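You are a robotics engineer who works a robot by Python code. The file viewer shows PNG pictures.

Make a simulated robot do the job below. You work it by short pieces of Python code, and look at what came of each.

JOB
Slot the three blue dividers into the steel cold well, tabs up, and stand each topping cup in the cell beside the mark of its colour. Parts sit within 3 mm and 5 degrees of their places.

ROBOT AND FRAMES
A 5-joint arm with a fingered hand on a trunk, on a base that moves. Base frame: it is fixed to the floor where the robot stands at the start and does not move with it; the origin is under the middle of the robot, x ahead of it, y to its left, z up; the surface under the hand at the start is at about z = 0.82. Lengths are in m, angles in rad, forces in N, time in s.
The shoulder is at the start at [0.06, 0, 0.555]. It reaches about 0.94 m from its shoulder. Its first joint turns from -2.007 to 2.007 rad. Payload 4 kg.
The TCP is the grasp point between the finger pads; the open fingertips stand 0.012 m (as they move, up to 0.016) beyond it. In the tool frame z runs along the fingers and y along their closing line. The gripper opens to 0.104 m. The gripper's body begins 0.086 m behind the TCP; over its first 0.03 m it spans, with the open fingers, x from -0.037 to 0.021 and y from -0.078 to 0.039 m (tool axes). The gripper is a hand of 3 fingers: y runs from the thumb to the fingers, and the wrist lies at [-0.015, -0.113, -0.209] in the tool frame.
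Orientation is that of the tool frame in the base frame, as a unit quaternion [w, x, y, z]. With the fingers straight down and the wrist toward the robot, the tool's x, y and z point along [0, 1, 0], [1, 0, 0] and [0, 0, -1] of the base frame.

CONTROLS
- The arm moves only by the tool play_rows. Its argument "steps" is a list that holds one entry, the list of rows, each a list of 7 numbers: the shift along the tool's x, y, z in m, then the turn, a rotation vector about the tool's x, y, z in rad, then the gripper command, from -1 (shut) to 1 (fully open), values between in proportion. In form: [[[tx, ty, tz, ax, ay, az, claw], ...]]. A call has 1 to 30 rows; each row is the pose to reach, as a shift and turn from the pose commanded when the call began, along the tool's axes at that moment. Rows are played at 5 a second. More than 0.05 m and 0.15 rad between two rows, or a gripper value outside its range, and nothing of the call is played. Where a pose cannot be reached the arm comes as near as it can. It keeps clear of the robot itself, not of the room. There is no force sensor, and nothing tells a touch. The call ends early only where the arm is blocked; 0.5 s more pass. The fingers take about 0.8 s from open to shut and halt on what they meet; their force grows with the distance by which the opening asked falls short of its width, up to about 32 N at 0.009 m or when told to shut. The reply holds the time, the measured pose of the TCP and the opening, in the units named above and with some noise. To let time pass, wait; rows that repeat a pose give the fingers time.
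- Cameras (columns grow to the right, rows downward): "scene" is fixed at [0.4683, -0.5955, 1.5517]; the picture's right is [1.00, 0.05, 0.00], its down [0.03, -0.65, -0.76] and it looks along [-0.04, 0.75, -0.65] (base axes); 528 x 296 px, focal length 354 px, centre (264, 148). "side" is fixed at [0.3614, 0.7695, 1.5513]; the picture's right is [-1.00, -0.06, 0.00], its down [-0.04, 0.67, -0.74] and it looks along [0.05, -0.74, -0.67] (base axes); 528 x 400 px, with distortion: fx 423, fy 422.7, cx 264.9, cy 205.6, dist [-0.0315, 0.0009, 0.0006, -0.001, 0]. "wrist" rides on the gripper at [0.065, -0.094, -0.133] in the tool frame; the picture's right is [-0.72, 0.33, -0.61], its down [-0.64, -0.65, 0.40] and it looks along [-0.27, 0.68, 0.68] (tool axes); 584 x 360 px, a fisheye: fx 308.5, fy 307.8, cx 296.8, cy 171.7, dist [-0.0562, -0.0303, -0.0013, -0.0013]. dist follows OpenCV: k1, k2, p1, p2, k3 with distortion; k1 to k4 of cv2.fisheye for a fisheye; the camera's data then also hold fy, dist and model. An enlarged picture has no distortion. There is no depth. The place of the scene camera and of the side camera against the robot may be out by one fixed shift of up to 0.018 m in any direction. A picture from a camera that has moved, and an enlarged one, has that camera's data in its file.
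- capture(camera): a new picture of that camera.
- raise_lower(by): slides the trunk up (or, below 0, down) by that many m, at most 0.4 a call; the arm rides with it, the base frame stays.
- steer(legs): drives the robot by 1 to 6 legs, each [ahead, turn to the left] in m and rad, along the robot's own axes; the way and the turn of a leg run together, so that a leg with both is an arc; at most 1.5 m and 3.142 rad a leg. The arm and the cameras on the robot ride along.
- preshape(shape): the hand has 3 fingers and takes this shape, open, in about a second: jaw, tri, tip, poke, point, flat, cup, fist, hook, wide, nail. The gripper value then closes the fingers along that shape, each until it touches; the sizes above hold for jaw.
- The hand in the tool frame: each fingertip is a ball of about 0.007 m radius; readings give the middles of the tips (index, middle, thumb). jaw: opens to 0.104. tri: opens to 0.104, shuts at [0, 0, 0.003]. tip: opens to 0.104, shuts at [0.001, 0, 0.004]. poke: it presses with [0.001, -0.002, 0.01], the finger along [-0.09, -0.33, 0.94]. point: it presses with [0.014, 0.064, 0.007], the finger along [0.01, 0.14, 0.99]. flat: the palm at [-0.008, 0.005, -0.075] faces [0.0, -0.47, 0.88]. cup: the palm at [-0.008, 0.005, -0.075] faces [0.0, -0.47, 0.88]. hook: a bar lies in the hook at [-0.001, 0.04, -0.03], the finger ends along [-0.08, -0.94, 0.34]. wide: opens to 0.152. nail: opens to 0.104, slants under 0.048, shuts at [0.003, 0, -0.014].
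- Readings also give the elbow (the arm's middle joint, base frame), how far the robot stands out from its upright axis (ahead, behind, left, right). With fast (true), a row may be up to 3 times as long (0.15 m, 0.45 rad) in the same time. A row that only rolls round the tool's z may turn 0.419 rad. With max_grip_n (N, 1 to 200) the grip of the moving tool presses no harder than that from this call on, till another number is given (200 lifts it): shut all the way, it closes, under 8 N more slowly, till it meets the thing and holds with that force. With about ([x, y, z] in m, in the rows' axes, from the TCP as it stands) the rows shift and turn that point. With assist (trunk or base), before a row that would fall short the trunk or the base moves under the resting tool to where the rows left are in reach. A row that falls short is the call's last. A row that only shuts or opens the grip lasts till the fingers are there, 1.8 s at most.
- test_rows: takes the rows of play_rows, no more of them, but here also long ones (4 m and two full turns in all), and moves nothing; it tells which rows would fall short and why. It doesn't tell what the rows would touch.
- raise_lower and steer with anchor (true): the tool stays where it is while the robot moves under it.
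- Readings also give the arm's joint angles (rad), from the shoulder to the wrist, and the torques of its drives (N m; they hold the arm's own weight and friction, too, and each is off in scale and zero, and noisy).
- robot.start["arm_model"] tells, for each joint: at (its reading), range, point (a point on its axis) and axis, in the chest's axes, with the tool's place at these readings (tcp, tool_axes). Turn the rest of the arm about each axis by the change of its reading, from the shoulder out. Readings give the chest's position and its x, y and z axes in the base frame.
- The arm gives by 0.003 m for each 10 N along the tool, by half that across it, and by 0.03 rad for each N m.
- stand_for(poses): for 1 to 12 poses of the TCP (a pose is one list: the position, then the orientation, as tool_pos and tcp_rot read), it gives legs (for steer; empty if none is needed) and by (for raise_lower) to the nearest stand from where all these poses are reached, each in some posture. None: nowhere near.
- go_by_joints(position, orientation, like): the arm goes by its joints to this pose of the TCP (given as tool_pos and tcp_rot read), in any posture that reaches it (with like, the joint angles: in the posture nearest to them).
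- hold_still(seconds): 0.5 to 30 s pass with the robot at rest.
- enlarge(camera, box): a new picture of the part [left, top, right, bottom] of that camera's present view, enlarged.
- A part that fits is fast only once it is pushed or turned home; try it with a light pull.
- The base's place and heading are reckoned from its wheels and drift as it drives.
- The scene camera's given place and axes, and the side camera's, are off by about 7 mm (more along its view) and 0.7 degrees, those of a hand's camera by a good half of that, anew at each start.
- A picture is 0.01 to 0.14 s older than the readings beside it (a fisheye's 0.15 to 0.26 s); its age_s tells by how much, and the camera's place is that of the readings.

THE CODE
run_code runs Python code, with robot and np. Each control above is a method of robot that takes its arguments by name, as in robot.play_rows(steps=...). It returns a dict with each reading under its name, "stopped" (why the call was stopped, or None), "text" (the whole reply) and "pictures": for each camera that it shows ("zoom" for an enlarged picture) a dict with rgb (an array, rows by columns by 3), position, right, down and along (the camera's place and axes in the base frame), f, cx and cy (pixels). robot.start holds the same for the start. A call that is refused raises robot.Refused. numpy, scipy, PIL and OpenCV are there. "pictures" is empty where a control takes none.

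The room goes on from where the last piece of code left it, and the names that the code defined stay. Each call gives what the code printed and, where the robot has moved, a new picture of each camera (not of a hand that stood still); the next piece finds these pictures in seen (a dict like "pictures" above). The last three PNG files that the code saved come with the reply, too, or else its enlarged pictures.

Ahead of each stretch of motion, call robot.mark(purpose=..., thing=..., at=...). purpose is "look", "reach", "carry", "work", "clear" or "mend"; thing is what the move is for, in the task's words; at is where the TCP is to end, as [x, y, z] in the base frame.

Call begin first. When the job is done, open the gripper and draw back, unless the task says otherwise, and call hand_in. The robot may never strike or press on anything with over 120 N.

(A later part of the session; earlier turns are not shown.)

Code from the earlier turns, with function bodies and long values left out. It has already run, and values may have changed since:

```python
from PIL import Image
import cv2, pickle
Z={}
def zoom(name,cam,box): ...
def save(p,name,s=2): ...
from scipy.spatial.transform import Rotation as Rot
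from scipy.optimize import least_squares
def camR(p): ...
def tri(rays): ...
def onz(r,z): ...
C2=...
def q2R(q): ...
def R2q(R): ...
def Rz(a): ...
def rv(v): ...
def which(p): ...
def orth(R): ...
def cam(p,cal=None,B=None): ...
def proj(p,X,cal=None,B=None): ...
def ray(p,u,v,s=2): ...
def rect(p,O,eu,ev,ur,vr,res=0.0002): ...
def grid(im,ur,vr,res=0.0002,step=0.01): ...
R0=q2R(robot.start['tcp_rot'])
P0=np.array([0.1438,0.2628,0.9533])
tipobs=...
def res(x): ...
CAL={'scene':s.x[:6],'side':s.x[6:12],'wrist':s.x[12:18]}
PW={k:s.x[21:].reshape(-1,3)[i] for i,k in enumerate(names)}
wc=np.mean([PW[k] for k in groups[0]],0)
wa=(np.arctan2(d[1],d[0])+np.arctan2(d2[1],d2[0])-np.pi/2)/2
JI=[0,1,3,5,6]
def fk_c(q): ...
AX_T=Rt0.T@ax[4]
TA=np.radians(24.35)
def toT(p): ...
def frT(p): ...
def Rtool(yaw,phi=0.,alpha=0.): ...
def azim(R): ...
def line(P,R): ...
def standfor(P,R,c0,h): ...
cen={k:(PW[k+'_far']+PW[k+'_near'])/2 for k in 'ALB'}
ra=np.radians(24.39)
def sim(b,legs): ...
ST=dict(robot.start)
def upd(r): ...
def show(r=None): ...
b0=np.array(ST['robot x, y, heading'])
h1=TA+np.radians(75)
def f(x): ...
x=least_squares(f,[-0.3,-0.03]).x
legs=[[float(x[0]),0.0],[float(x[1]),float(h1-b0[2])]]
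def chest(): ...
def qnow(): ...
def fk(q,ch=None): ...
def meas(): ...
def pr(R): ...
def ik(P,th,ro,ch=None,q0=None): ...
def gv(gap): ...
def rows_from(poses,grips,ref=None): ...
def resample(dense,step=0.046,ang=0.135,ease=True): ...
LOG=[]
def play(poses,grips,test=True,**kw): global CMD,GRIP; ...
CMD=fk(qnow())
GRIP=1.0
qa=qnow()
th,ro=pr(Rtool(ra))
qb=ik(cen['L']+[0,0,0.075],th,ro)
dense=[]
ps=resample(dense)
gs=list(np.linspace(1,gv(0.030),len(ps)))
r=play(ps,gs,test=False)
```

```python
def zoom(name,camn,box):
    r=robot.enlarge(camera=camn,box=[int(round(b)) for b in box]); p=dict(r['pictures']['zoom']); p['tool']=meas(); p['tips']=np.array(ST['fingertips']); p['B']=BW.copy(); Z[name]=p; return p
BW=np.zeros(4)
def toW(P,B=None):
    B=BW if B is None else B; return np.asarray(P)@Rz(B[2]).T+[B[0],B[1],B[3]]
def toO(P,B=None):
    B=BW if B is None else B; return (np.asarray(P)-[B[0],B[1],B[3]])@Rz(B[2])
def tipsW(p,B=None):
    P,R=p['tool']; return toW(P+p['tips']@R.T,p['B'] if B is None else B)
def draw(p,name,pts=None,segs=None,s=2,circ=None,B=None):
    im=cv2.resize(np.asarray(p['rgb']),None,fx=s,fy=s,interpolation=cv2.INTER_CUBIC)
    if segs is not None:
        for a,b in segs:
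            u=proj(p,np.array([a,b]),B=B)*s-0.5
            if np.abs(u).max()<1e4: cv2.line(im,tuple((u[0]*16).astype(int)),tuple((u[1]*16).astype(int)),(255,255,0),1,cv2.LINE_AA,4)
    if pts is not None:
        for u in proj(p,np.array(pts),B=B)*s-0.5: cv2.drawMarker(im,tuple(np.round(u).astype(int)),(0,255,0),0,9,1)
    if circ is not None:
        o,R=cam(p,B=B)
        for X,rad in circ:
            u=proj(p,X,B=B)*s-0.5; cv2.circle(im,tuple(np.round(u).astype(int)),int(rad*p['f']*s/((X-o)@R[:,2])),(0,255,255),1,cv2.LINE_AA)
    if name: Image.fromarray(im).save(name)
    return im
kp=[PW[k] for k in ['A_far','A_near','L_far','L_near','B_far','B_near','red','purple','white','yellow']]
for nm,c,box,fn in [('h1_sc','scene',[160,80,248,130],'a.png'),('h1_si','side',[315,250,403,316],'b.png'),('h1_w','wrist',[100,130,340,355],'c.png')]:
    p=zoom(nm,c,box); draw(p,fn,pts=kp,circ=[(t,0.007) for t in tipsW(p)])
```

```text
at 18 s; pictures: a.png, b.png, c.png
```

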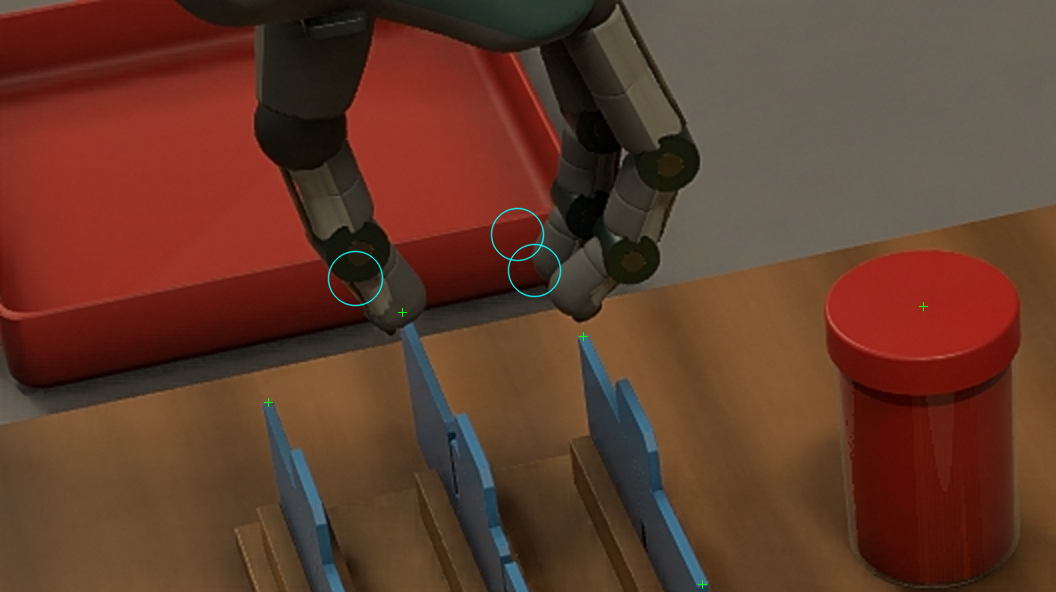

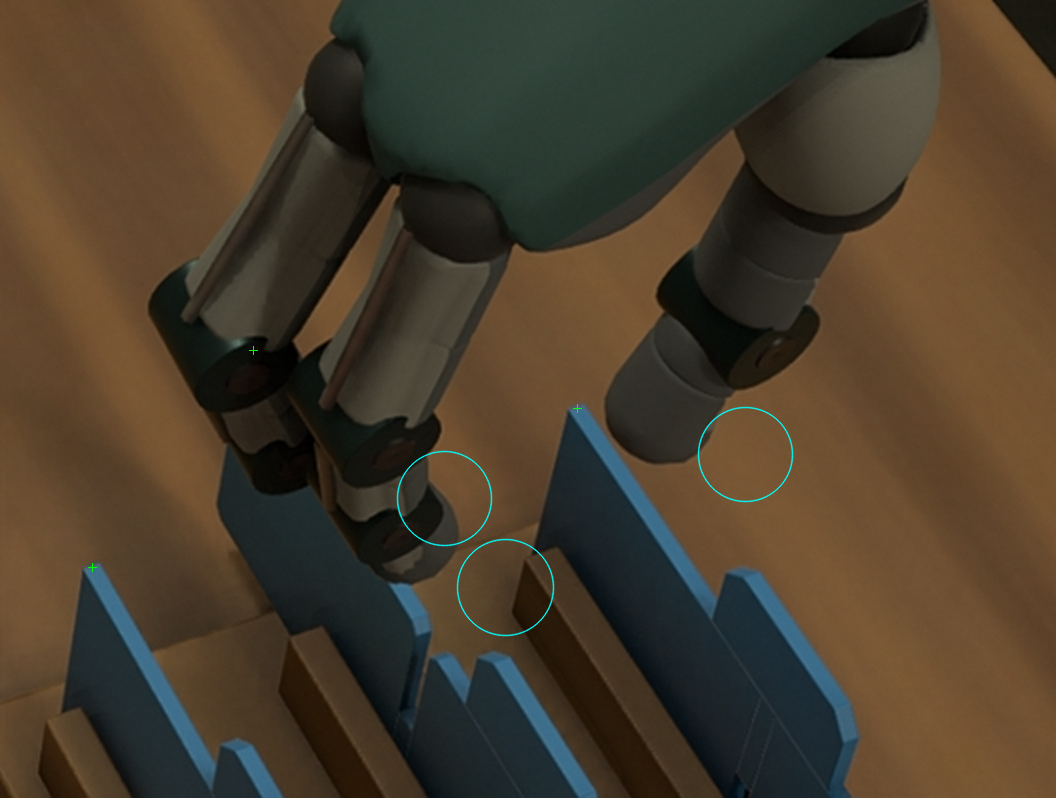

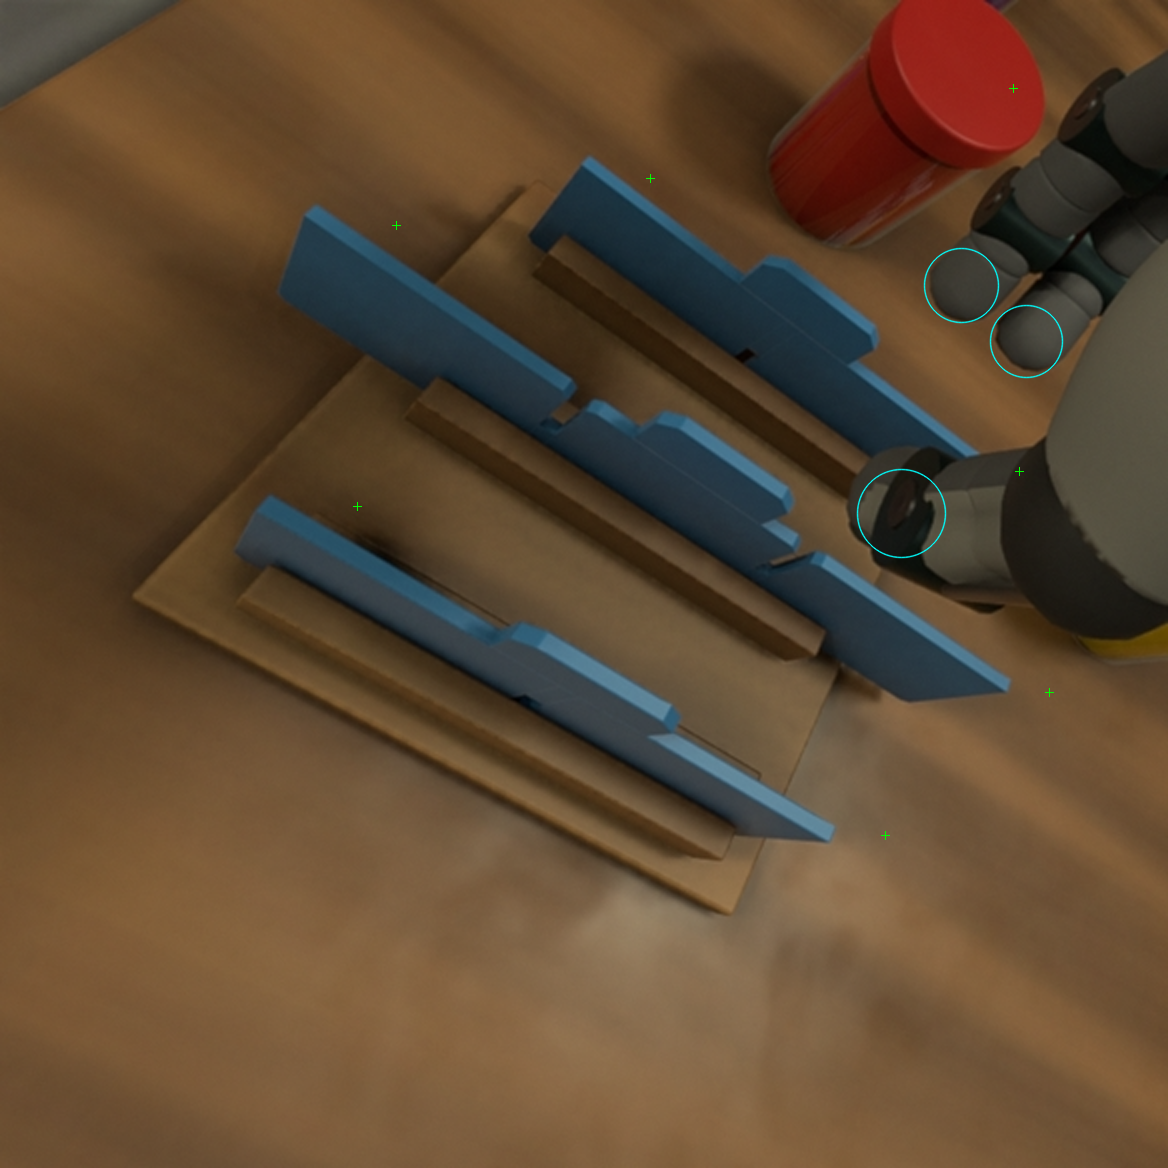

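```python
from scipy.ndimage import map_coordinates, gaussian_filter1d
def outline(kind):
    h=0.092 if kind=='L' else 0.062; H=-0.045; c=0.002
    top=[(-h,0),(-0.017,0),(-0.017,0.013),(-0.013,0.017),(0.013,0.017),(0.017,0.013),(0.017,0),(h,0)]
    if kind=='L':
        E=[((-h,0),(-0.035,0)),((-0.025,0),(-0.018,0)),((0.018,0),(0.025,0)),((0.035,0),(h,0)),((h-c,H),(-h+c,H))]
    else:
        E=[((-h,0),(-0.018,0)),((0.018,0),(h,0)),((h-c,H),(0.005,H)),((-0.005,H),(-h+c,H))]
    E+=[((-0.017,0.003),(-0.017,0.013)),((-0.013,0.017),(0.013,0.017)),((0.017,0.013),(0.017,0.003)),((h,0),(h,H+c)),((-h,H+c),(-h,0))]
    return E   # clockwise in (s,z); part frame: x normal, y along, z up, origin top-centre of plate
def dsegs(kind,p,P,R,B=None):
    out=[]
    for a,b in outline(kind):
        t=np.array(b)-a; t/=np.linalg.norm(t); n=np.array([0,-t[1],t[0]])
        best=None
        for x in (-0.0015,0.0015):
            A=np.array([x,a[0],a[1]]); Bp=np.array([x,b[0],b[1]]); m=(A+Bp)/2
            u=proj(p,P+np.array([A,Bp,m,m+n*0.001])@R.T,B=B); d=u[1]-u[0]; nn=np.array([-d[1],d[0]])/np.linalg.norm(d)
            if nn@(u[3]-u[2])<0: nn=-nn
            sc=nn@(u[2]-proj(p,P+R@np.array([0,m[1],m[2]]),B=B))
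            if best is None or sc>best[0]: best=(sc,A,Bp,nn)
        out.append(best[1:])
    return out
def prof(p,u,n,w):
    ts=np.arange(-w,w+0.01,0.25); xy=u+ts[:,None]*n-0.5; im=p.setdefault('fl',np.asarray(p['rgb']).astype(np.float32))
    t=np.array([-n[1],n[0]]); acc=0
    if xy.min()<2 or xy[:,0].max()>im.shape[1]-3 or xy[:,1].max()>im.shape[0]-3: return None,None
    for k in (-1,0,1):
        q=(xy+k*t).astype(np.float32); acc=acc+cv2.remap(im,q[None,:,0],q[None,:,1],cv2.INTER_LINEAR)[0]
    return ts,acc/3
def dedges(kind,p,P,R,w=6,B=None,step=0.003,zmin=-1,keep=None):
    obs=[]
    for A,Bp,n in dsegs(kind,p,P,R,B):
        L=np.linalg.norm(Bp-A); N=max(2,int(L/step))
        for f in (np.arange(N)+0.5)/N:
            X=A+f*(Bp-A)
            if X[2]<zmin or (keep and not keep(X)): continue
            u=proj(p,P+R@X,B=B); ts,v=prof(p,u,n,w+3)
            if ts is None: continue
            b=(v[:,2]-v[:,0])/(v.sum(1)+30); m=b>0.045
            idx=[i for i in range(8,len(ts)-9) if m[i] and not m[i+1] and m[i-4:i].all() and not m[i+1:i+9].any()]
            if not idx: continue
            i=min(idx,key=lambda i:abs(ts[i]))
            if b[i-8:i].max()<0.08: continue
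            g=np.linalg.norm(gaussian_filter1d(v,2,axis=0,order=1),axis=1); lo,hi=i-6,i+7; j=lo+np.argmax(g[lo:hi])
            ww=np.maximum(g[max(j-4,0):j+5]-0.5*g[j],0); tt=(ts[max(j-4,0):j+5]*ww).sum()/ww.sum()
            obs.append((A,Bp,u+tt*n))
    return obs
LAB=np.array([0.0660,0.0835,0.0258,0.0007])
def lsegs(lab=None):
    u0,u1,hv,z=LAB if lab is None else lab; out=[]
    for su in (-1,1):
        for vc in (-0.06,0,0.06):
            c=np.array([[su*u0,vc-hv,z],[su*u1,vc-hv,z],[su*u1,vc+hv,z],[su*u0,vc+hv,z]])
            for i in range(4): out.append((c[i],c[(i+1)%4],c.mean(0)))
    return out
LCOL={0:(170,40,35),1:(215,205,175),2:(95,50,120),3:(220,185,20),4:(210,100,25),5:(45,130,50)}
def ledges(p,P,R,w=4,B=None,step=0.003):
    obs=[]
    for k,(A,Bp,c) in enumerate(lsegs()):
        L=np.linalg.norm(Bp-A); N=max(2,int(L/step)); uu=proj(p,P+np.array([A,Bp,c])@R.T,B=B); d=uu[1]-uu[0]; n=np.array([-d[1],d[0]])/np.linalg.norm(d)
        if n@(uu[2]-uu[0])>0: n=-n
        col=np.array(LCOL[k//4],float); col/=np.linalg.norm(col)
        for f in np.linspace(0.12,0.88,N):
            u=proj(p,P+R@(A+f*(Bp-A)),B=B); ts,v=prof(p,u,n,w+3)
            if ts is None: continue
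            s=v@col; g=-gaussian_filter1d(s,2,order=1); g[:12]=0; g[-12:]=0; j=np.argmax(g)
            vi=v[j-7]; cs=vi@col/np.linalg.norm(vi)
            if g[j]<3 or cs<0.975 or s[j+2:j+10].min()>0.7*s[j-7] or (k//4==1 and s[j-7]<200): continue
            ww=np.maximum(g[j-4:j+5]-0.5*g[j],0); obs.append((k,u+(ts[j-4:j+5]*ww).sum()/ww.sum()*n))
    return obs
def linres(p,A,Bp,U,cal=None,B=None):
    a=proj(p,A,cal,B); b=proj(p,Bp,cal,B); d=b-a; d/=np.linalg.norm(d,axis=1)[:,None]
    return d[:,0]*(U-a)[:,1]-d[:,1]*(U-a)[:,0]
def pose6(x): return np.array(x[:3]),Rz(x[3])@rv([x[4],x[5],0])
DP={k:np.r_[cen[k],ra,0,0] for k in 'ALB'}; WP=np.r_[wc,wa,0,0]
# coarse base offset from hand-picked points
man=[('A_far',271,498),('A_near',831,832),('L_far',316,208),('L_near',1008,685),('B_far',589,158),('r_c1',135,597)]
f=lambda x: np.concatenate([proj(Z['h1_w'],PW[k],B=x)-[u/2,v/2] for k,u,v in man])
s=least_squares(f,np.zeros(4)); print(s.x,s.fun); B1=s.x
print(toW(meas()[0],B1)-meas()[0])
for n in('h1_sc','h1_si','h1_w'): Z[n]['B']=B1.copy()
def showobs(p,name,U,segs=None):
    im=draw(p,None,segs=segs)
    for u in U: cv2.circle(im,tuple(np.round(u*2-0.5).astype(int)),2,(255,0,255),-1)
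    Image.fromarray(im).save(name)
for n,fn in(('h1_w','a.png'),('rack_si2','b.png')):
    showobs(Z[n],fn,[o[2] for k in 'ALB' for o in dedges(k,Z[n],*pose6(DP[k]),w=4,zmin=-0.028)])
showobs(Z['well_si1'],'c.png',[o[1] for o in ledges(Z['well_si1'],*pose6(WP))])
```

```text
[ 0.0057 -0.006  -0.0131  0.0004] [-1.285   0.8272  1.0716  0.1186 -0.3541  0.5931  0.1842 -0.3547  0.3563  1.0982  0.356  -2.2286]
[ 0.0097 -0.009   0.0004]
at 18 s; pictures: a.png, b.png, c.png
```

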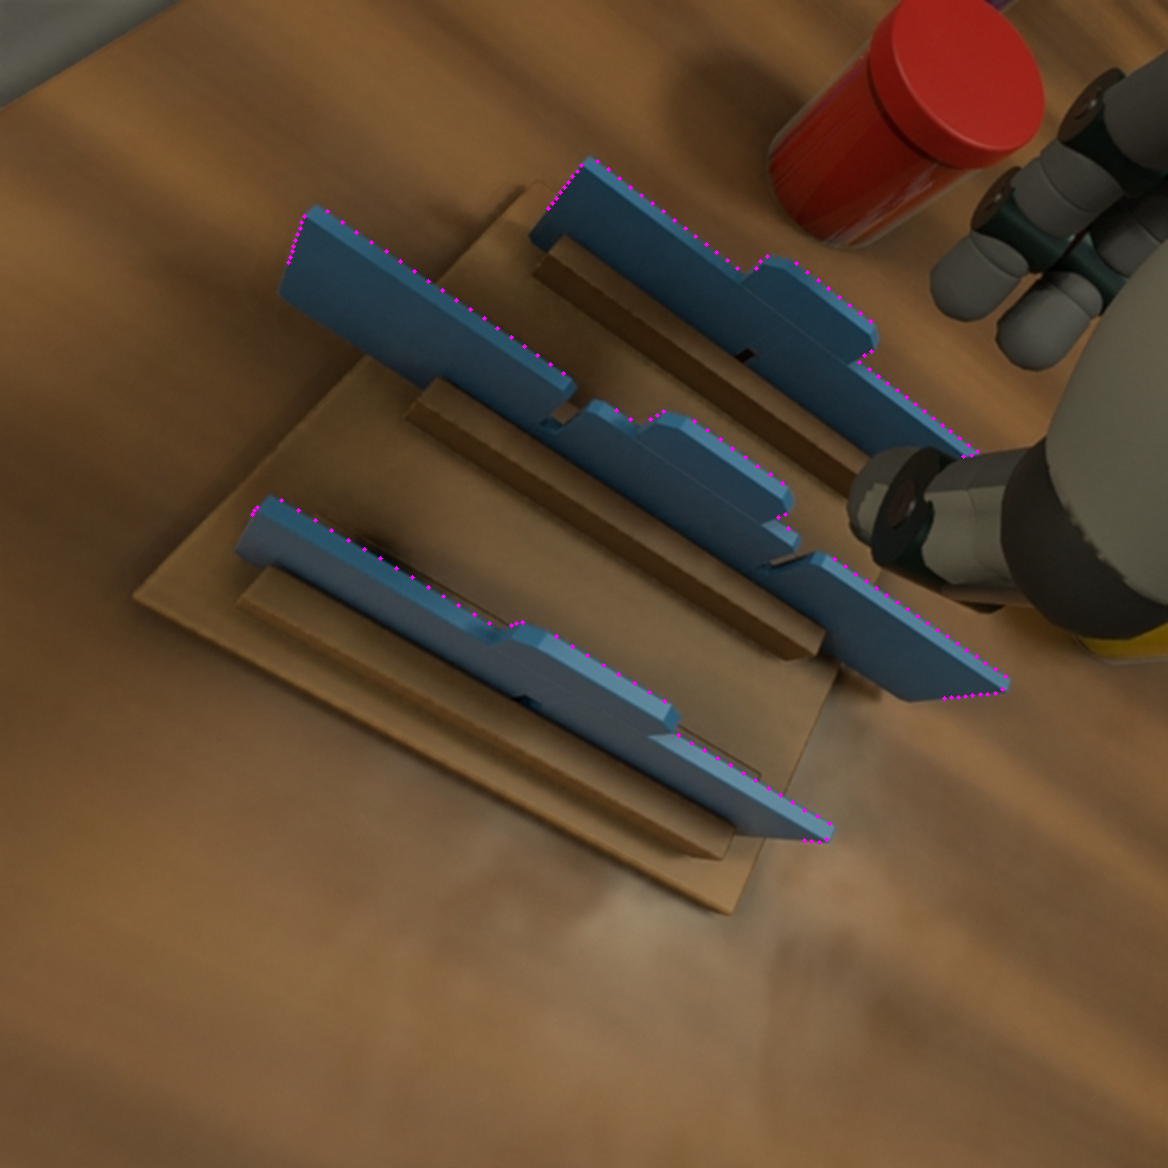

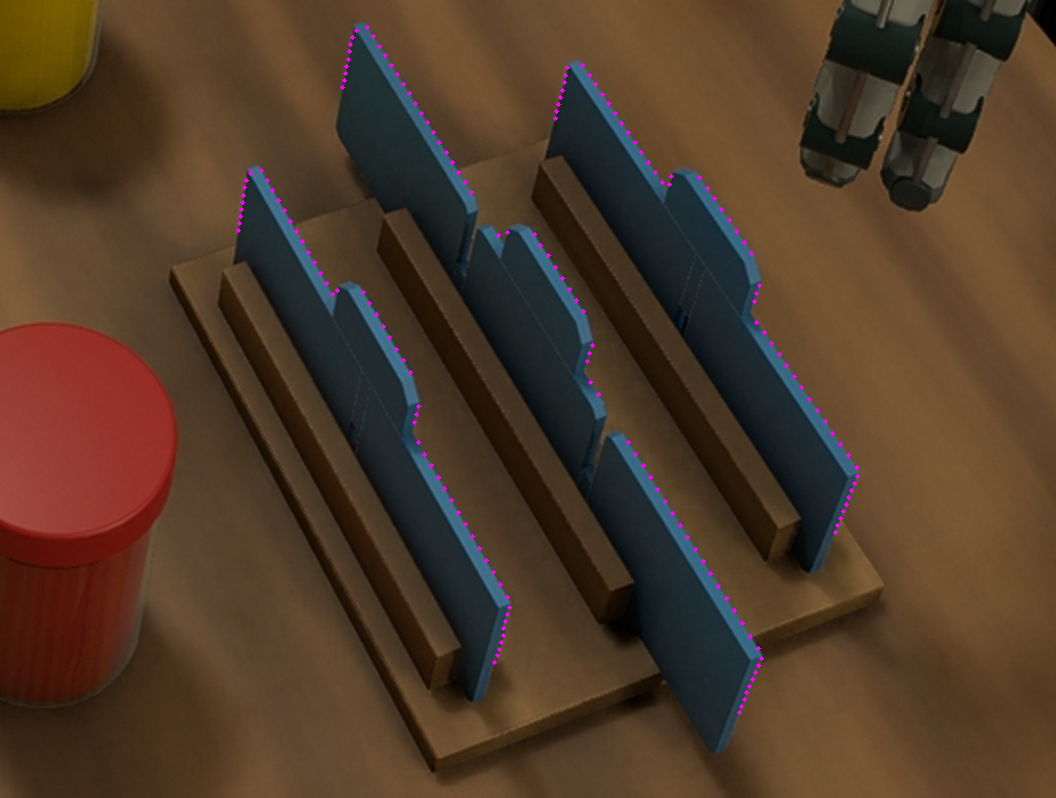

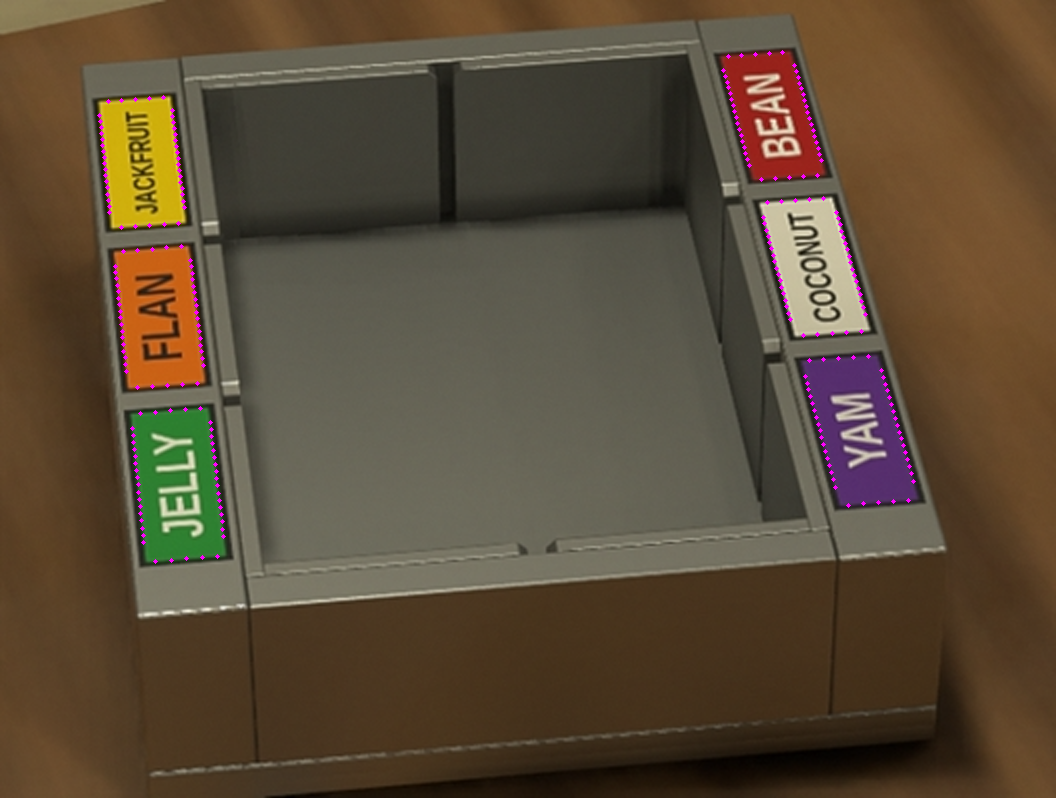

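```python
from scipy.sparse import lil_matrix
PAR={}; PRI={}; FAC={}
def addpar(n,x,sig=None,mean=None):
    PAR[n]=np.array(x,float)
    if sig is not None: PRI[n]=(np.array(x if mean is None else mean,float),np.array(sig,float)*np.ones(len(x)))
for k in CAL: addpar(k,CAL[k])
PRI['wrist']=(np.zeros(6),np.array([.003]*3+[.005]*3)); addpar('sh',[0.0097,-0.0038,0.0068],0.008,[0,0,0])
addpar('well',WP,[1,1,1,1,1e-4,1e-4]); addpar('lab',LAB,[.001,.001,.001,1e-5])
for k in 'ALB': addpar('r'+k,DP[k],[1,1,1,1,0.02,1e-4])
addpar('B0',np.zeros(4),[1e-4,1e-4,1e-4,1e-4]); addpar('B1',B1,[.05,.05,.05,.0005],np.zeros(4))
for k in C2: addpar(k,PW[k])
def calof(X): return {k:X[k] for k in('scene','side','wrist')}
def scale(p,X): return np.linalg.norm(np.asarray(X)-p['position'])/p['f']
def partpose(X,par,p,bn):
    if par.startswith('g'):   # held: pose relative to the tool
        P,R=p['tool']; B=X[bn]; g=X[par]; return toW(P+R@g[:3],B),Rz(B[2])@R@GR[par]@rv(g[3:])
    return pose6(X[par])
GR={}
def f_div(n,kind,par,bn,w=4,sig=0.0004,**kw):
    p=Z[n]; P,R=partpose(PAR,par,p,bn); o=dedges(kind,p,P,R,w=w,B=PAR[bn],**kw)
    if len(o)<3: FAC.pop((n,par),None); return []
    A,Bp,U=[np.array([x[i] for x in o]) for i in range(3)]; sc=scale(p,P)/sig
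    def f(X):
        P,R=partpose(X,par,p,bn); return linres(p,P+A@R.T,P+Bp@R.T,U,calof(X),X[bn])*sc
    FAC[(n,par)]=(f,[which(p),par,bn]); return U
def f_lab(n,bn,w=4,sig=0.0004):
    p=Z[n]; o=ledges(p,*pose6(PAR['well']),w=w,B=PAR[bn])
    if len(o)<3: FAC.pop((n,'well'),None); return []
    K=[x[0] for x in o]; U=np.array([x[1] for x in o]); sc=scale(p,PAR['well'][:3])/sig
    def f(X):
        P,R=pose6(X['well']); S=np.array(lsegs(X['lab']))[K]; return linres(p,P+S[:,0]@R.T,P+S[:,1]@R.T,U,calof(X),X[bn])*sc
    FAC[(n,'well')]=(f,[which(p),'well','lab',bn]); return U
def f_pt(n,par,u,v,bn,sig=0.0006):
    p=Z[n]; sc=scale(p,PAR[par][:3])/sig
    FAC[(n,par)]=(lambda X:(proj(p,X[par][:3],calof(X),X[bn])-[u/2,v/2])*sc,[which(p),par,bn])
def f_tip(n,i,u,v,bn,sig=0.001):
    p=Z[n]; sc=scale(p,tipsW(p,PAR[bn])[i])/sig
    FAC[(n,'tip%d'%i)]=(lambda X:(proj(p,tipsW(p,X[bn])[i],calof(X),X[bn])-[u/2,v/2])*sc,[which(p),bn])
FAC['camprior']=(lambda X:np.concatenate([np.r_[(X[k][:3]-camR(Z[n])@X['sh'])/[.004,.004,.007],X[k][3:]/.007] for k,n in(('scene','rack_sc'),('side','rack_si'))]),['scene','side','sh'])
FAC['level']=(lambda X:np.r_[np.diff([X['r'+k][2] for k in 'ALB'])/1e-4,(lambda z:(z-z.mean())/2e-4)(np.array([X[k][2] for k in C2]))],['rA','rL','rB']+list(C2))
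def solve(free=None,verbose=True):
    global CAL,LAB
    free=list(free or PAR); idx={}; o=0
    for n in free: idx[n]=slice(o,o+len(PAR[n])); o+=len(PAR[n])
    fs=[(k,f,d) for k,(f,d) in FAC.items() if set(d)&set(free)]
    fs+=[(('pri',n),(lambda X,n=n:(X[n]-PRI[n][0])/PRI[n][1]),[n]) for n in free if n in PRI]
    for it in range(8):
        H=np.zeros((o,o)); g=np.zeros(o)
        for k,f,d in fs:
            r=f(PAR); cols=[]; J=[]
            for n in set(d):
                if n in idx:
                    for j in range(len(PAR[n])):
                        X=dict(PAR); X[n]=PAR[n].copy(); X[n][j]+=1e-6; J.append((f(X)-r)/1e-6); cols.append(idx[n].start+j)
            J=np.array(J).T; w=np.ones(len(r)) if (isinstance(k,str) or k[0]=='pri') else 1/(1+(r/(3 if it<3 else 1.5))**2)
            H[np.ix_(cols,cols)]+=J.T@(J*w[:,None]); g[cols]+=J.T@(w*r)
        dx=-np.linalg.solve(H+1e-6*np.eye(o),g)
        for n in free: PAR[n]=PAR[n]+dx[idx[n]]
    CAL=calof(PAR); LAB=PAR['lab']; sd=np.sqrt(np.diag(np.linalg.inv(H+1e-6*np.eye(o))))
    if verbose:
        for n in free: print(n,PAR[n],'+-',sd[idx[n]]*1000)
        print({k:(len(f(PAR)),round(float(np.median(np.abs(f(PAR)))),2)) for k,f,d in fs if k[0]!='pri'})
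for k,v in C2.items():
    for n,u,w in v: f_pt(n,k,u,w,'B0')
for n in ('f_sc','f_si','rack_w'): Z[n]['tool']=(P0,R0); Z[n]['tips']=np.array(robot.start['fingertips'])
for i,n,u,v in tipobs: f_tip(n,i,u,v,'B0',0.0015)
for n,i,u,v in [('h1_sc',2,398,300),('h1_sc',1,575,291),('h1_si',2,659,413),('h1_si',0,412,537),('h1_w',0,965,285),('h1_w',1,1031,336)]: f_tip(n,i,u,v,'B1',0.0005 if n=='h1_w' else 0.001)
for it in range(2):
    for n,bn in(('rack_sc','B0'),('rack_si2','B0'),('rack_w','B0'),('h1_w','B1')):
        for k in 'ALB': f_div(n,k,'r'+k,bn,zmin=-0.028)
    for n in('well_sc1','well_sc2','well_si1'): f_lab(n,'B0')
    solve(verbose=it==1)
BW=PAR['B1'].copy(); print(toW(meas()[0]),np.degrees(azim(meas()[1])+BW[2]),np.degrees(PAR['rL'][3]))
```

```text
scene [ 0.0082 -0.0038 -0.0058 -0.0027  0.0019 -0.0031] +- [2.4709 1.259  1.0937 1.0409 2.0765 1.982 ]
side [-0.0106 -0.0109  0.0035 -0.0065 -0.0025 -0.0011] +- [1.3944 1.0648 0.8842 0.9316 2.0183 1.9151]
wrist [ 0.0024  0.0029  0.0028 -0.0036  0.0006 -0.0027] +- [0.4791 0.5744 0.4934 2.3907 1.9317 2.3035]
sh [ 0.0086 -0.0042  0.0069] +- [2.7654 3.399  3.2054]
well [ 0.4454 -0.1384  0.8773  0.1906  0.      0.    ] +- [1.1945 0.9327 0.5788 2.6978 0.0998 0.0998]
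lab [0.0662 0.0833 0.0256 0.0007] +- [0.0566 0.0681 0.0522 0.01  ]
rA [ 0.1847  0.2876  0.8731  0.4256 -0.0011 -0.    ] +- [0.3696 0.4013 0.4627 2.7739 2.5605 0.1   ]
rL [ 0.2258  0.3063  0.8731  0.4264 -0.0017 -0.    ] +- [0.3785 0.4349 0.4656 2.7063 1.724  0.1   ]
rB [ 0.267   0.3249  0.8731  0.4255 -0.0016  0.    ] +- [0.391  0.4937 0.4752 2.8136 2.4833 0.1   ]
B0 [-0.  0.  0.  0.] +- [0.1    0.1    0.1    0.0986]
B1 [ 0.0069 -0.007  -0.0134 -0.0001] +- [0.6179 0.6287 1.5635 0.2868]
red [0.3422 0.3611 0.9013] +- [0.6115 0.8633 0.5927]
purple [0.4484 0.417  0.9014] +- [0.6855 1.026  0.5932]
white [0.565  0.419  0.9013] +- [0.7195 1.2815 0.5973]
yellow [0.3518 0.1952 0.9014] +- [0.6256 0.8922 0.5903]
green [0.654  0.0722 0.9014] +- [0.8589 1.5418 0.5978]
orange [ 0.706  -0.1521  0.9014] +- [1.3284 1.6677 0.6007]
{'camprior': (12, 0.4), 'level': (8, 0.15), ('cups_sc1', 'red'): (2, 0.58), ('cups_si1', 'red'): (2, 0.43), ('cups_sc1', 'purple'): (2, 0.18), ('cups_si1', 'purple'): (2, 0.13), ('cups_sc1', 'white'): (2, 0.42), ('cups_si1', 'white'): (2, 0.21), ('cups_sc1', 'yellow'): (2, 0.2), ('cups_si1', 'yellow'): (2, 0.17), ('cups_sc2', 'green'): (2, 0.34), ('cups_si2', 'green'): (2, 0.45), ('cups_sc2', 'orange'): (2, 0.24), ('cups_si2', 'orange'): (2, 0.46), ('f_sc', 'tip0'): (2, 0.52), ('f_sc', 'tip1'): (2, 0.95), ('f_sc', 'tip2'): (2, 1.48), ('f_si', 'tip0'): (2, 0.19), ('f_si', 'tip1'): (2, 0.67), ('rack_w', 'tip0'): (2, 0.14), ('rack_w', 'tip1'): (2, 0.03), ('h1_sc', 'tip2'): (2, 0.56), ('h1_sc', 'tip1'): (2, 0.21), ('h1_si', 'tip2'): (2, 0.61), ('h1_si', 'tip0'): (2, 0.51), ('h1_w', 'tip0'): (2, 0.61), ('h1_w', 'tip1'): (2, 0.73), ('rack_sc', 'rA'): (59, 0.18), ('rack_sc', 'rL'): (65, 0.07), ('rack_sc', 'rB'): (47, 0.25), ('rack_si2', 'rA'): (57, 0.09), ('rack_si2',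 'rL'): (70, 0.15), ('rack_si2', 'rB'): (57, 0.13), ('rack_w', 'rA'): (40, 0.09), ('rack_w', 'rL'): (46, 0.15), ('rack_w', 'rB'): (10, 0.15), ('h1_w', 'rA'): (44, 0.22), ('h1_w', 'rL'): (69, 0.15), ('h1_w', 'rB'): (51, 0.14), ('well_sc1', 'well'): (151, 0.11), ('well_sc2', 'well'): (122, 0.11), ('well_si1', 'well'): (264, 0.06)}
[0.2364 0.298  0.9502] 23.59959847676717 24.428934161927025
at 18 s; pictures: none, as the robot has not moved
```

```python
def cur():
    P,R=meas(); th,ro=pr(R); q=ik(P,th,ro,q0=qnow()); return P,th,ro,q
def path(wps,blend=0.03,n=14):
    "wps: list of (P_odom, th, ro); corners are rounded; returns dense poses starting at the present pose"
    global CMD
    P,th,ro,q=cur(); CMD=fk(q); V=[np.r_[P,th,ro]]+[np.r_[w[0],w[1],w[2]] for w in wps]
    bl=[blend]*len(V) if np.isscalar(blend) else [0]+list(blend)+[0]
    pts=[V[0]]
    for i in range(1,len(V)):
        if i<len(V)-1 and bl[i]>0:
            la=np.linalg.norm((V[i]-V[i-1])[:3]); lb=np.linalg.norm((V[i+1]-V[i])[:3])
            a=V[i]+(V[i-1]-V[i])*min(bl[i]/max(la,1e-9),0.5); b=V[i]+(V[i+1]-V[i])*min(bl[i]/max(lb,1e-9),0.5)
            s=pts[-1]; pts+=[s+(a-s)*t for t in np.linspace(0,1,n)[1:]]
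            pts+=[(1-t)**2*a+2*t*(1-t)*V[i]+t*t*b for t in np.linspace(0,1,8)[1:]]
        else:
            s=pts[-1]; pts+=[s+(V[i]-s)*t for t in np.linspace(0,1,n)[1:]]
    out=[]
    for v in pts:
        q=ik(v[:3],v[3],v[4],q0=q); out.append(fk(q))
    return out
def fl(v): return [round(float(x),4) for x in v]
th0,ro0=pr(Rtool(0))
PL,RL=pose6(PAR['rL']); g=PL+RL@np.array([0,0.001,0.010])
ps=resample(path([(toO(g+[0,0,0.03]),th0,ro0),(toO(g),th0,ro0)],blend=0.015),step=0.018)
print(len(ps),np.degrees(azim(ps[-1][1])+BW[2]))
robot.mark(purpose='reach',thing='long blue divider',at=fl(toO(g)))
r=play(ps,[gv(x) for x in np.linspace(0.026,0.018,len(ps))])
print(toW(meas()[0])-g)
for nm,c,box,fn in [('h2_sc','scene',[160,95,248,145],'a.png'),('h2_w','wrist',[160,150,340,330],'c.png')]:
    p=zoom(nm,c,box); draw(p,fn,circ=[(t,0.007) for t in tipsW(p)],segs=[(PL+RL@a,PL+RL@b) for a,b,n in dsegs('L',p,PL,RL)])
```

```text
5 24.851086137696036
t 19.3 rows 5 stopped None pos [0.2155 0.3174 0.8825] err mm [ 1.2539  0.3072 -0.7468] rot err [-0.0022  0.0038 -0.0037] gap 0.0177
[ 0.0013  0.0003 -0.0007]
at 19 s; pictures: scene, wrist, side, a.png, c.png
```

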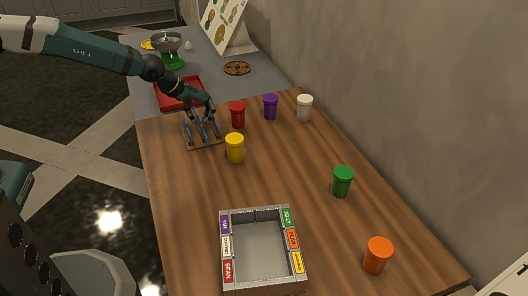

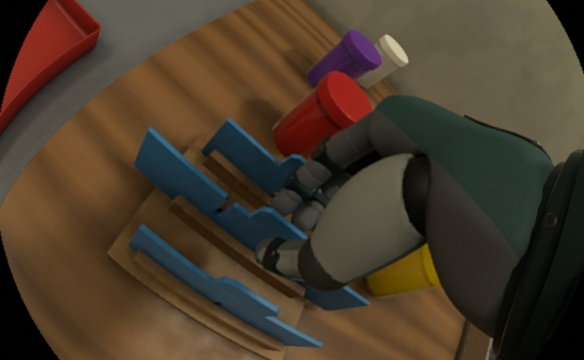

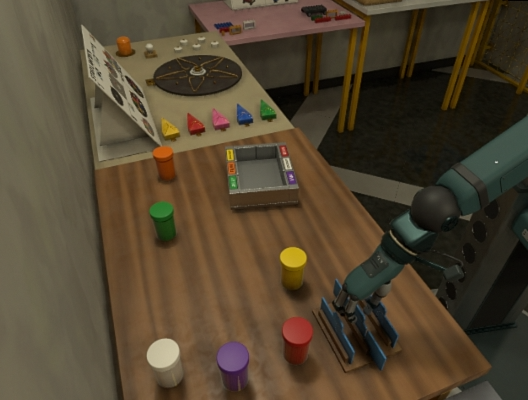

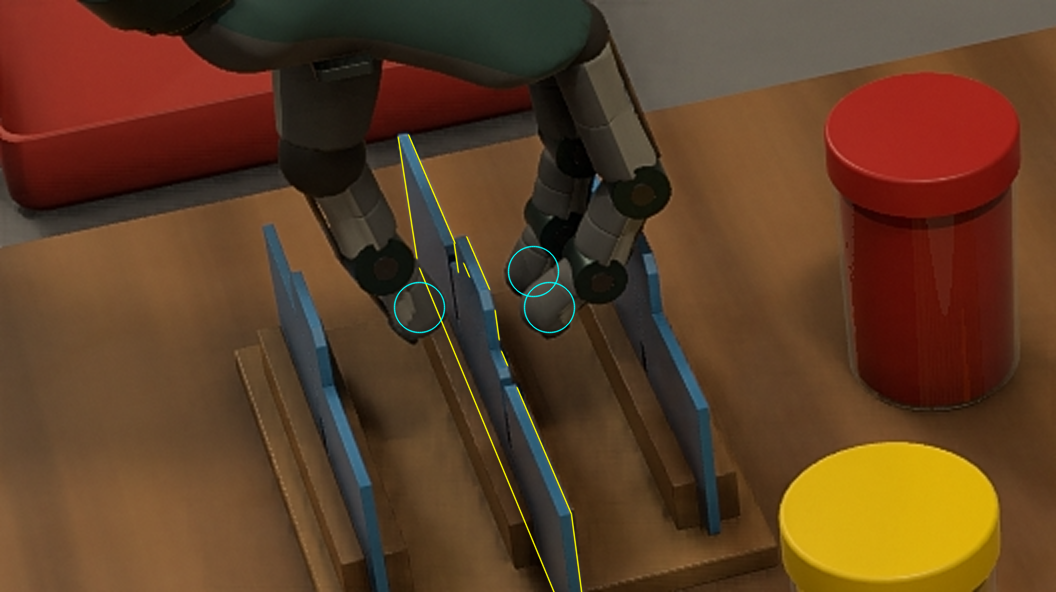

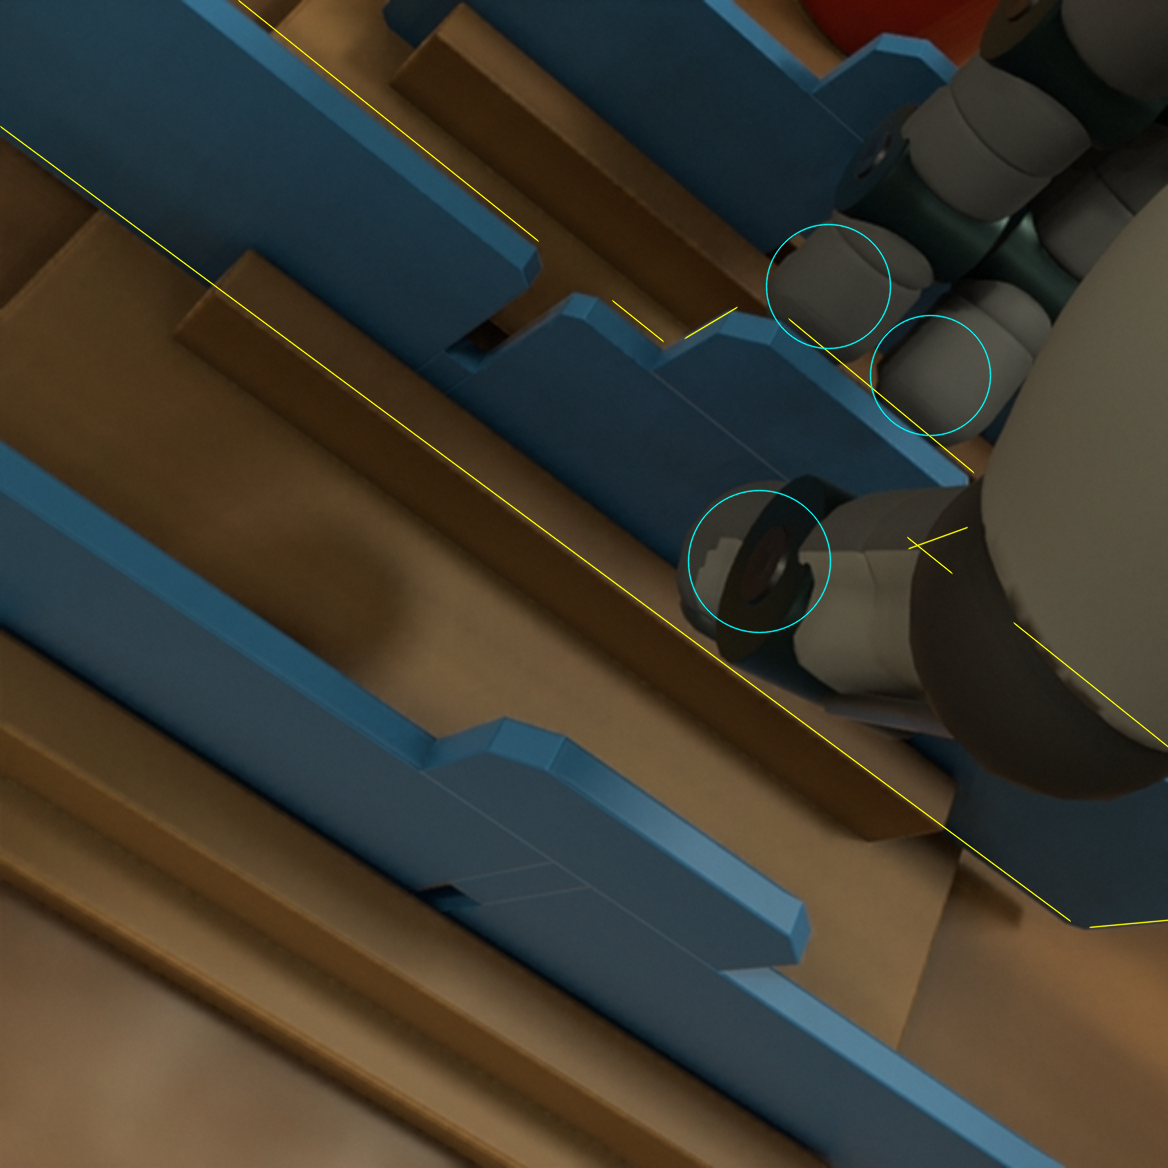

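```python
for n in ('h1_w','h2_w'):
    p=Z[n]; P,R=p['tool']; print(R.T@(p['position']-P),R.T@p['along'],R.T@p['right'])
robot.mark(purpose='reach',thing='long blue divider',at=fl(meas()[0]))
r=play([CMD],[-1.0],test=False,max_grip_n=18); print(ST['fingertips'])
for nm,c,box,fn in [('h3_sc','scene',[160,95,248,145],'a.png'),('h3_w','wrist',[110,110,380,355],'c.png')]:
    p=zoom(nm,c,box); draw(p,fn,circ=[(t,0.007) for t in tipsW(p)],segs=[(PL+RL@a,PL+RL@b) for a,b,n in dsegs('L',p,PL,RL)])
```

```text
[ 0.0659 -0.0928 -0.1348] [-0.2671  0.683   0.6799] [-0.7204  0.3271 -0.6115]
[ 0.0644 -0.0943 -0.1334] [-0.268   0.6857  0.6767] [-0.7197  0.3245 -0.6138]
t 20.4 rows 1 stopped None pos [0.2156 0.3175 0.8826] err mm [ 1.3539  0.4072 -0.6468] rot err [-0.0016  0.001  -0.001 ] gap 0.0
[[0.0061, 0.0063, 0.0046], [-0.0103, 0.0078, 0.0045], [-0.0003, -0.0073, 0.002]]
at 20 s; pictures: scene, wrist, side, a.png, c.png
```

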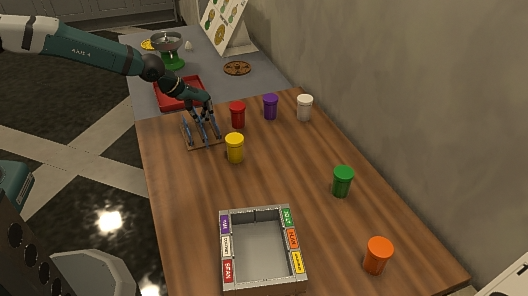

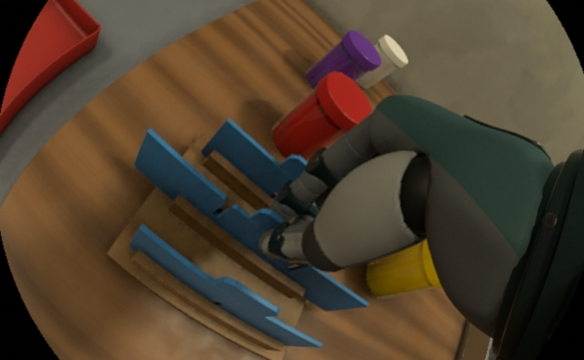

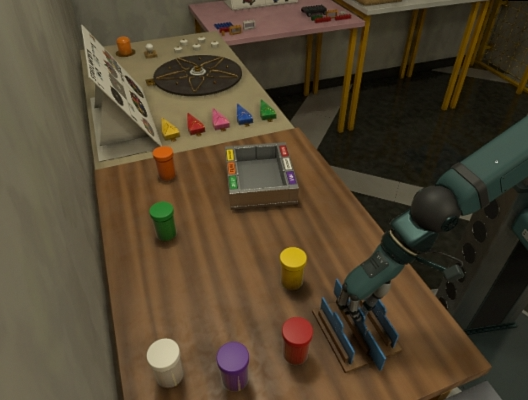

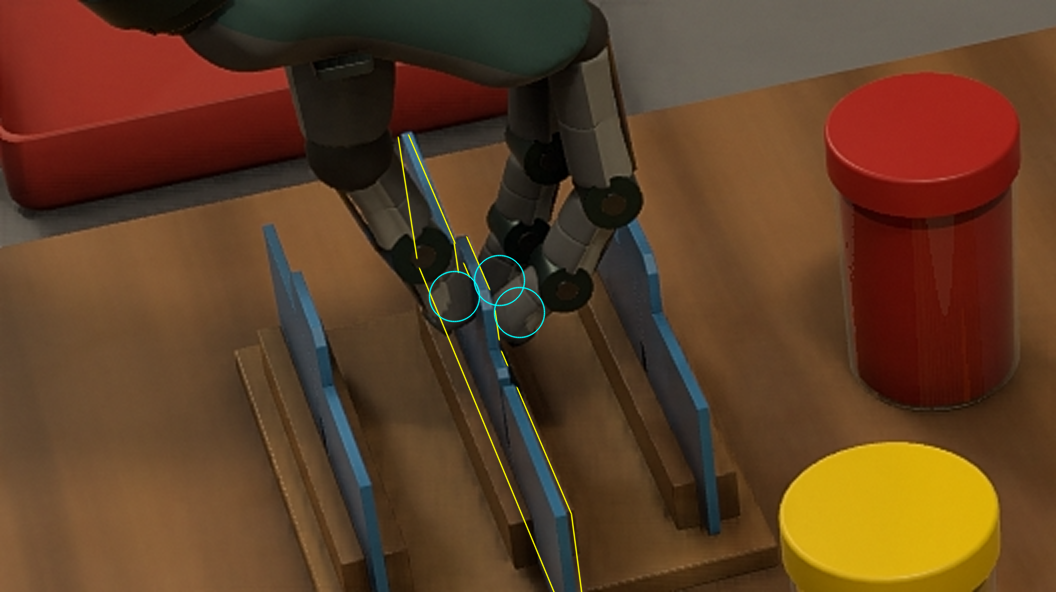

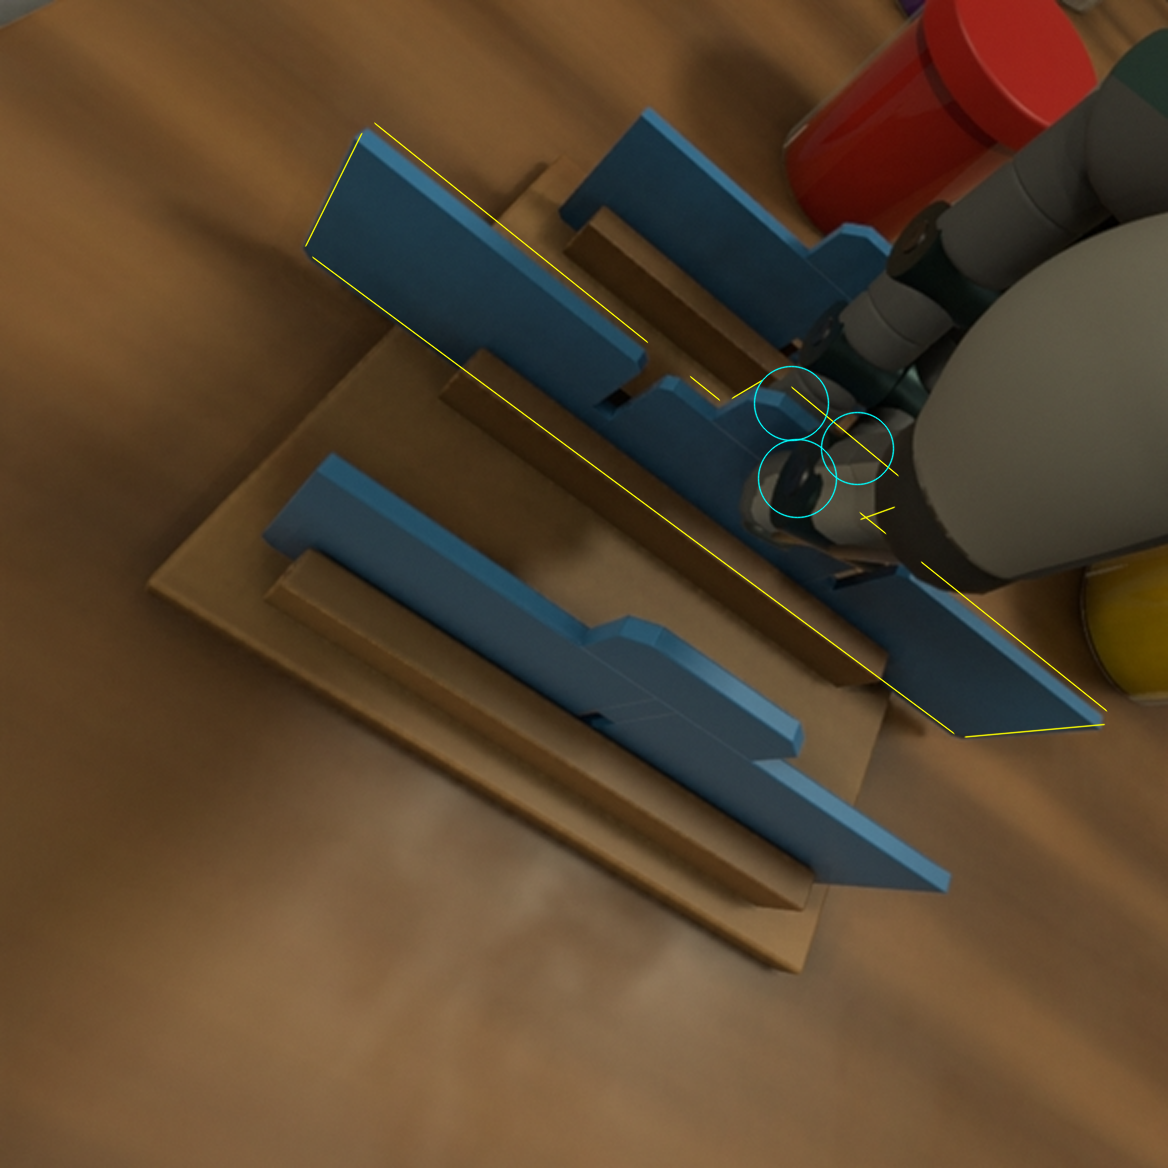

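```python
P=meas()[0]
robot.mark(purpose='carry',thing='long blue divider',at=fl(toO(PAR['well'][:3]+[0,0,0.01])))
ps=resample(path([(P+[0,0,0.088],th0,ro0)]),step=0.02)
r=play(ps,-1.0); print(ST['fingertips'])
P,R=meas()
for i in range(4):
    r=robot.capture(camera='wrist'); p=r['pictures']['wrist']; print(R.T@(p['position']-P),R.T@p['along'],list(r.keys()))
for nm,c,box,fn in [('h4_sc','scene',[160,70,266,130],'a.png'),('h4_si','side',[305,255,425,360],'b.png'),('h4_w','wrist',[110,110,380,355],'c.png')]:
    p=zoom(nm,c,box); d=np.array([0,0,0.088]); draw(p,fn,segs=[(PL+d+RL@a,PL+d+RL@b) for a,b,n in dsegs('L',p,PL+d,RL)])
```

```text
t 22.1 rows 6 stopped None pos [0.2175 0.3162 0.9713] err mm [ 1.9 -1.3  0.7] rot err [-0.0005  0.0027 -0.0022] gap 0.0
[[0.0059, 0.0061, 0.0029], [-0.0103, 0.0078, 0.0045], [0.0009, -0.0057, 0.003]]
[ 0.0655 -0.0944 -0.1335] [-0.271   0.683   0.6784] ['stopped', 'text', 'taken', 'pictures']
[ 0.0655 -0.0944 -0.1335] [-0.271   0.683   0.6784] ['stopped', 'text', 'taken', 'pictures']
[ 0.0655 -0.0944 -0.1335] [-0.271   0.683   0.6784] ['stopped', 'text', 'taken', 'pictures']
[ 0.0655 -0.0944 -0.1335] [-0.271   0.683   0.6784] ['stopped', 'text', 'taken', 'pictures']
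at 22 s; pictures: scene, wrist, side, a.png, b.png, c.png
```

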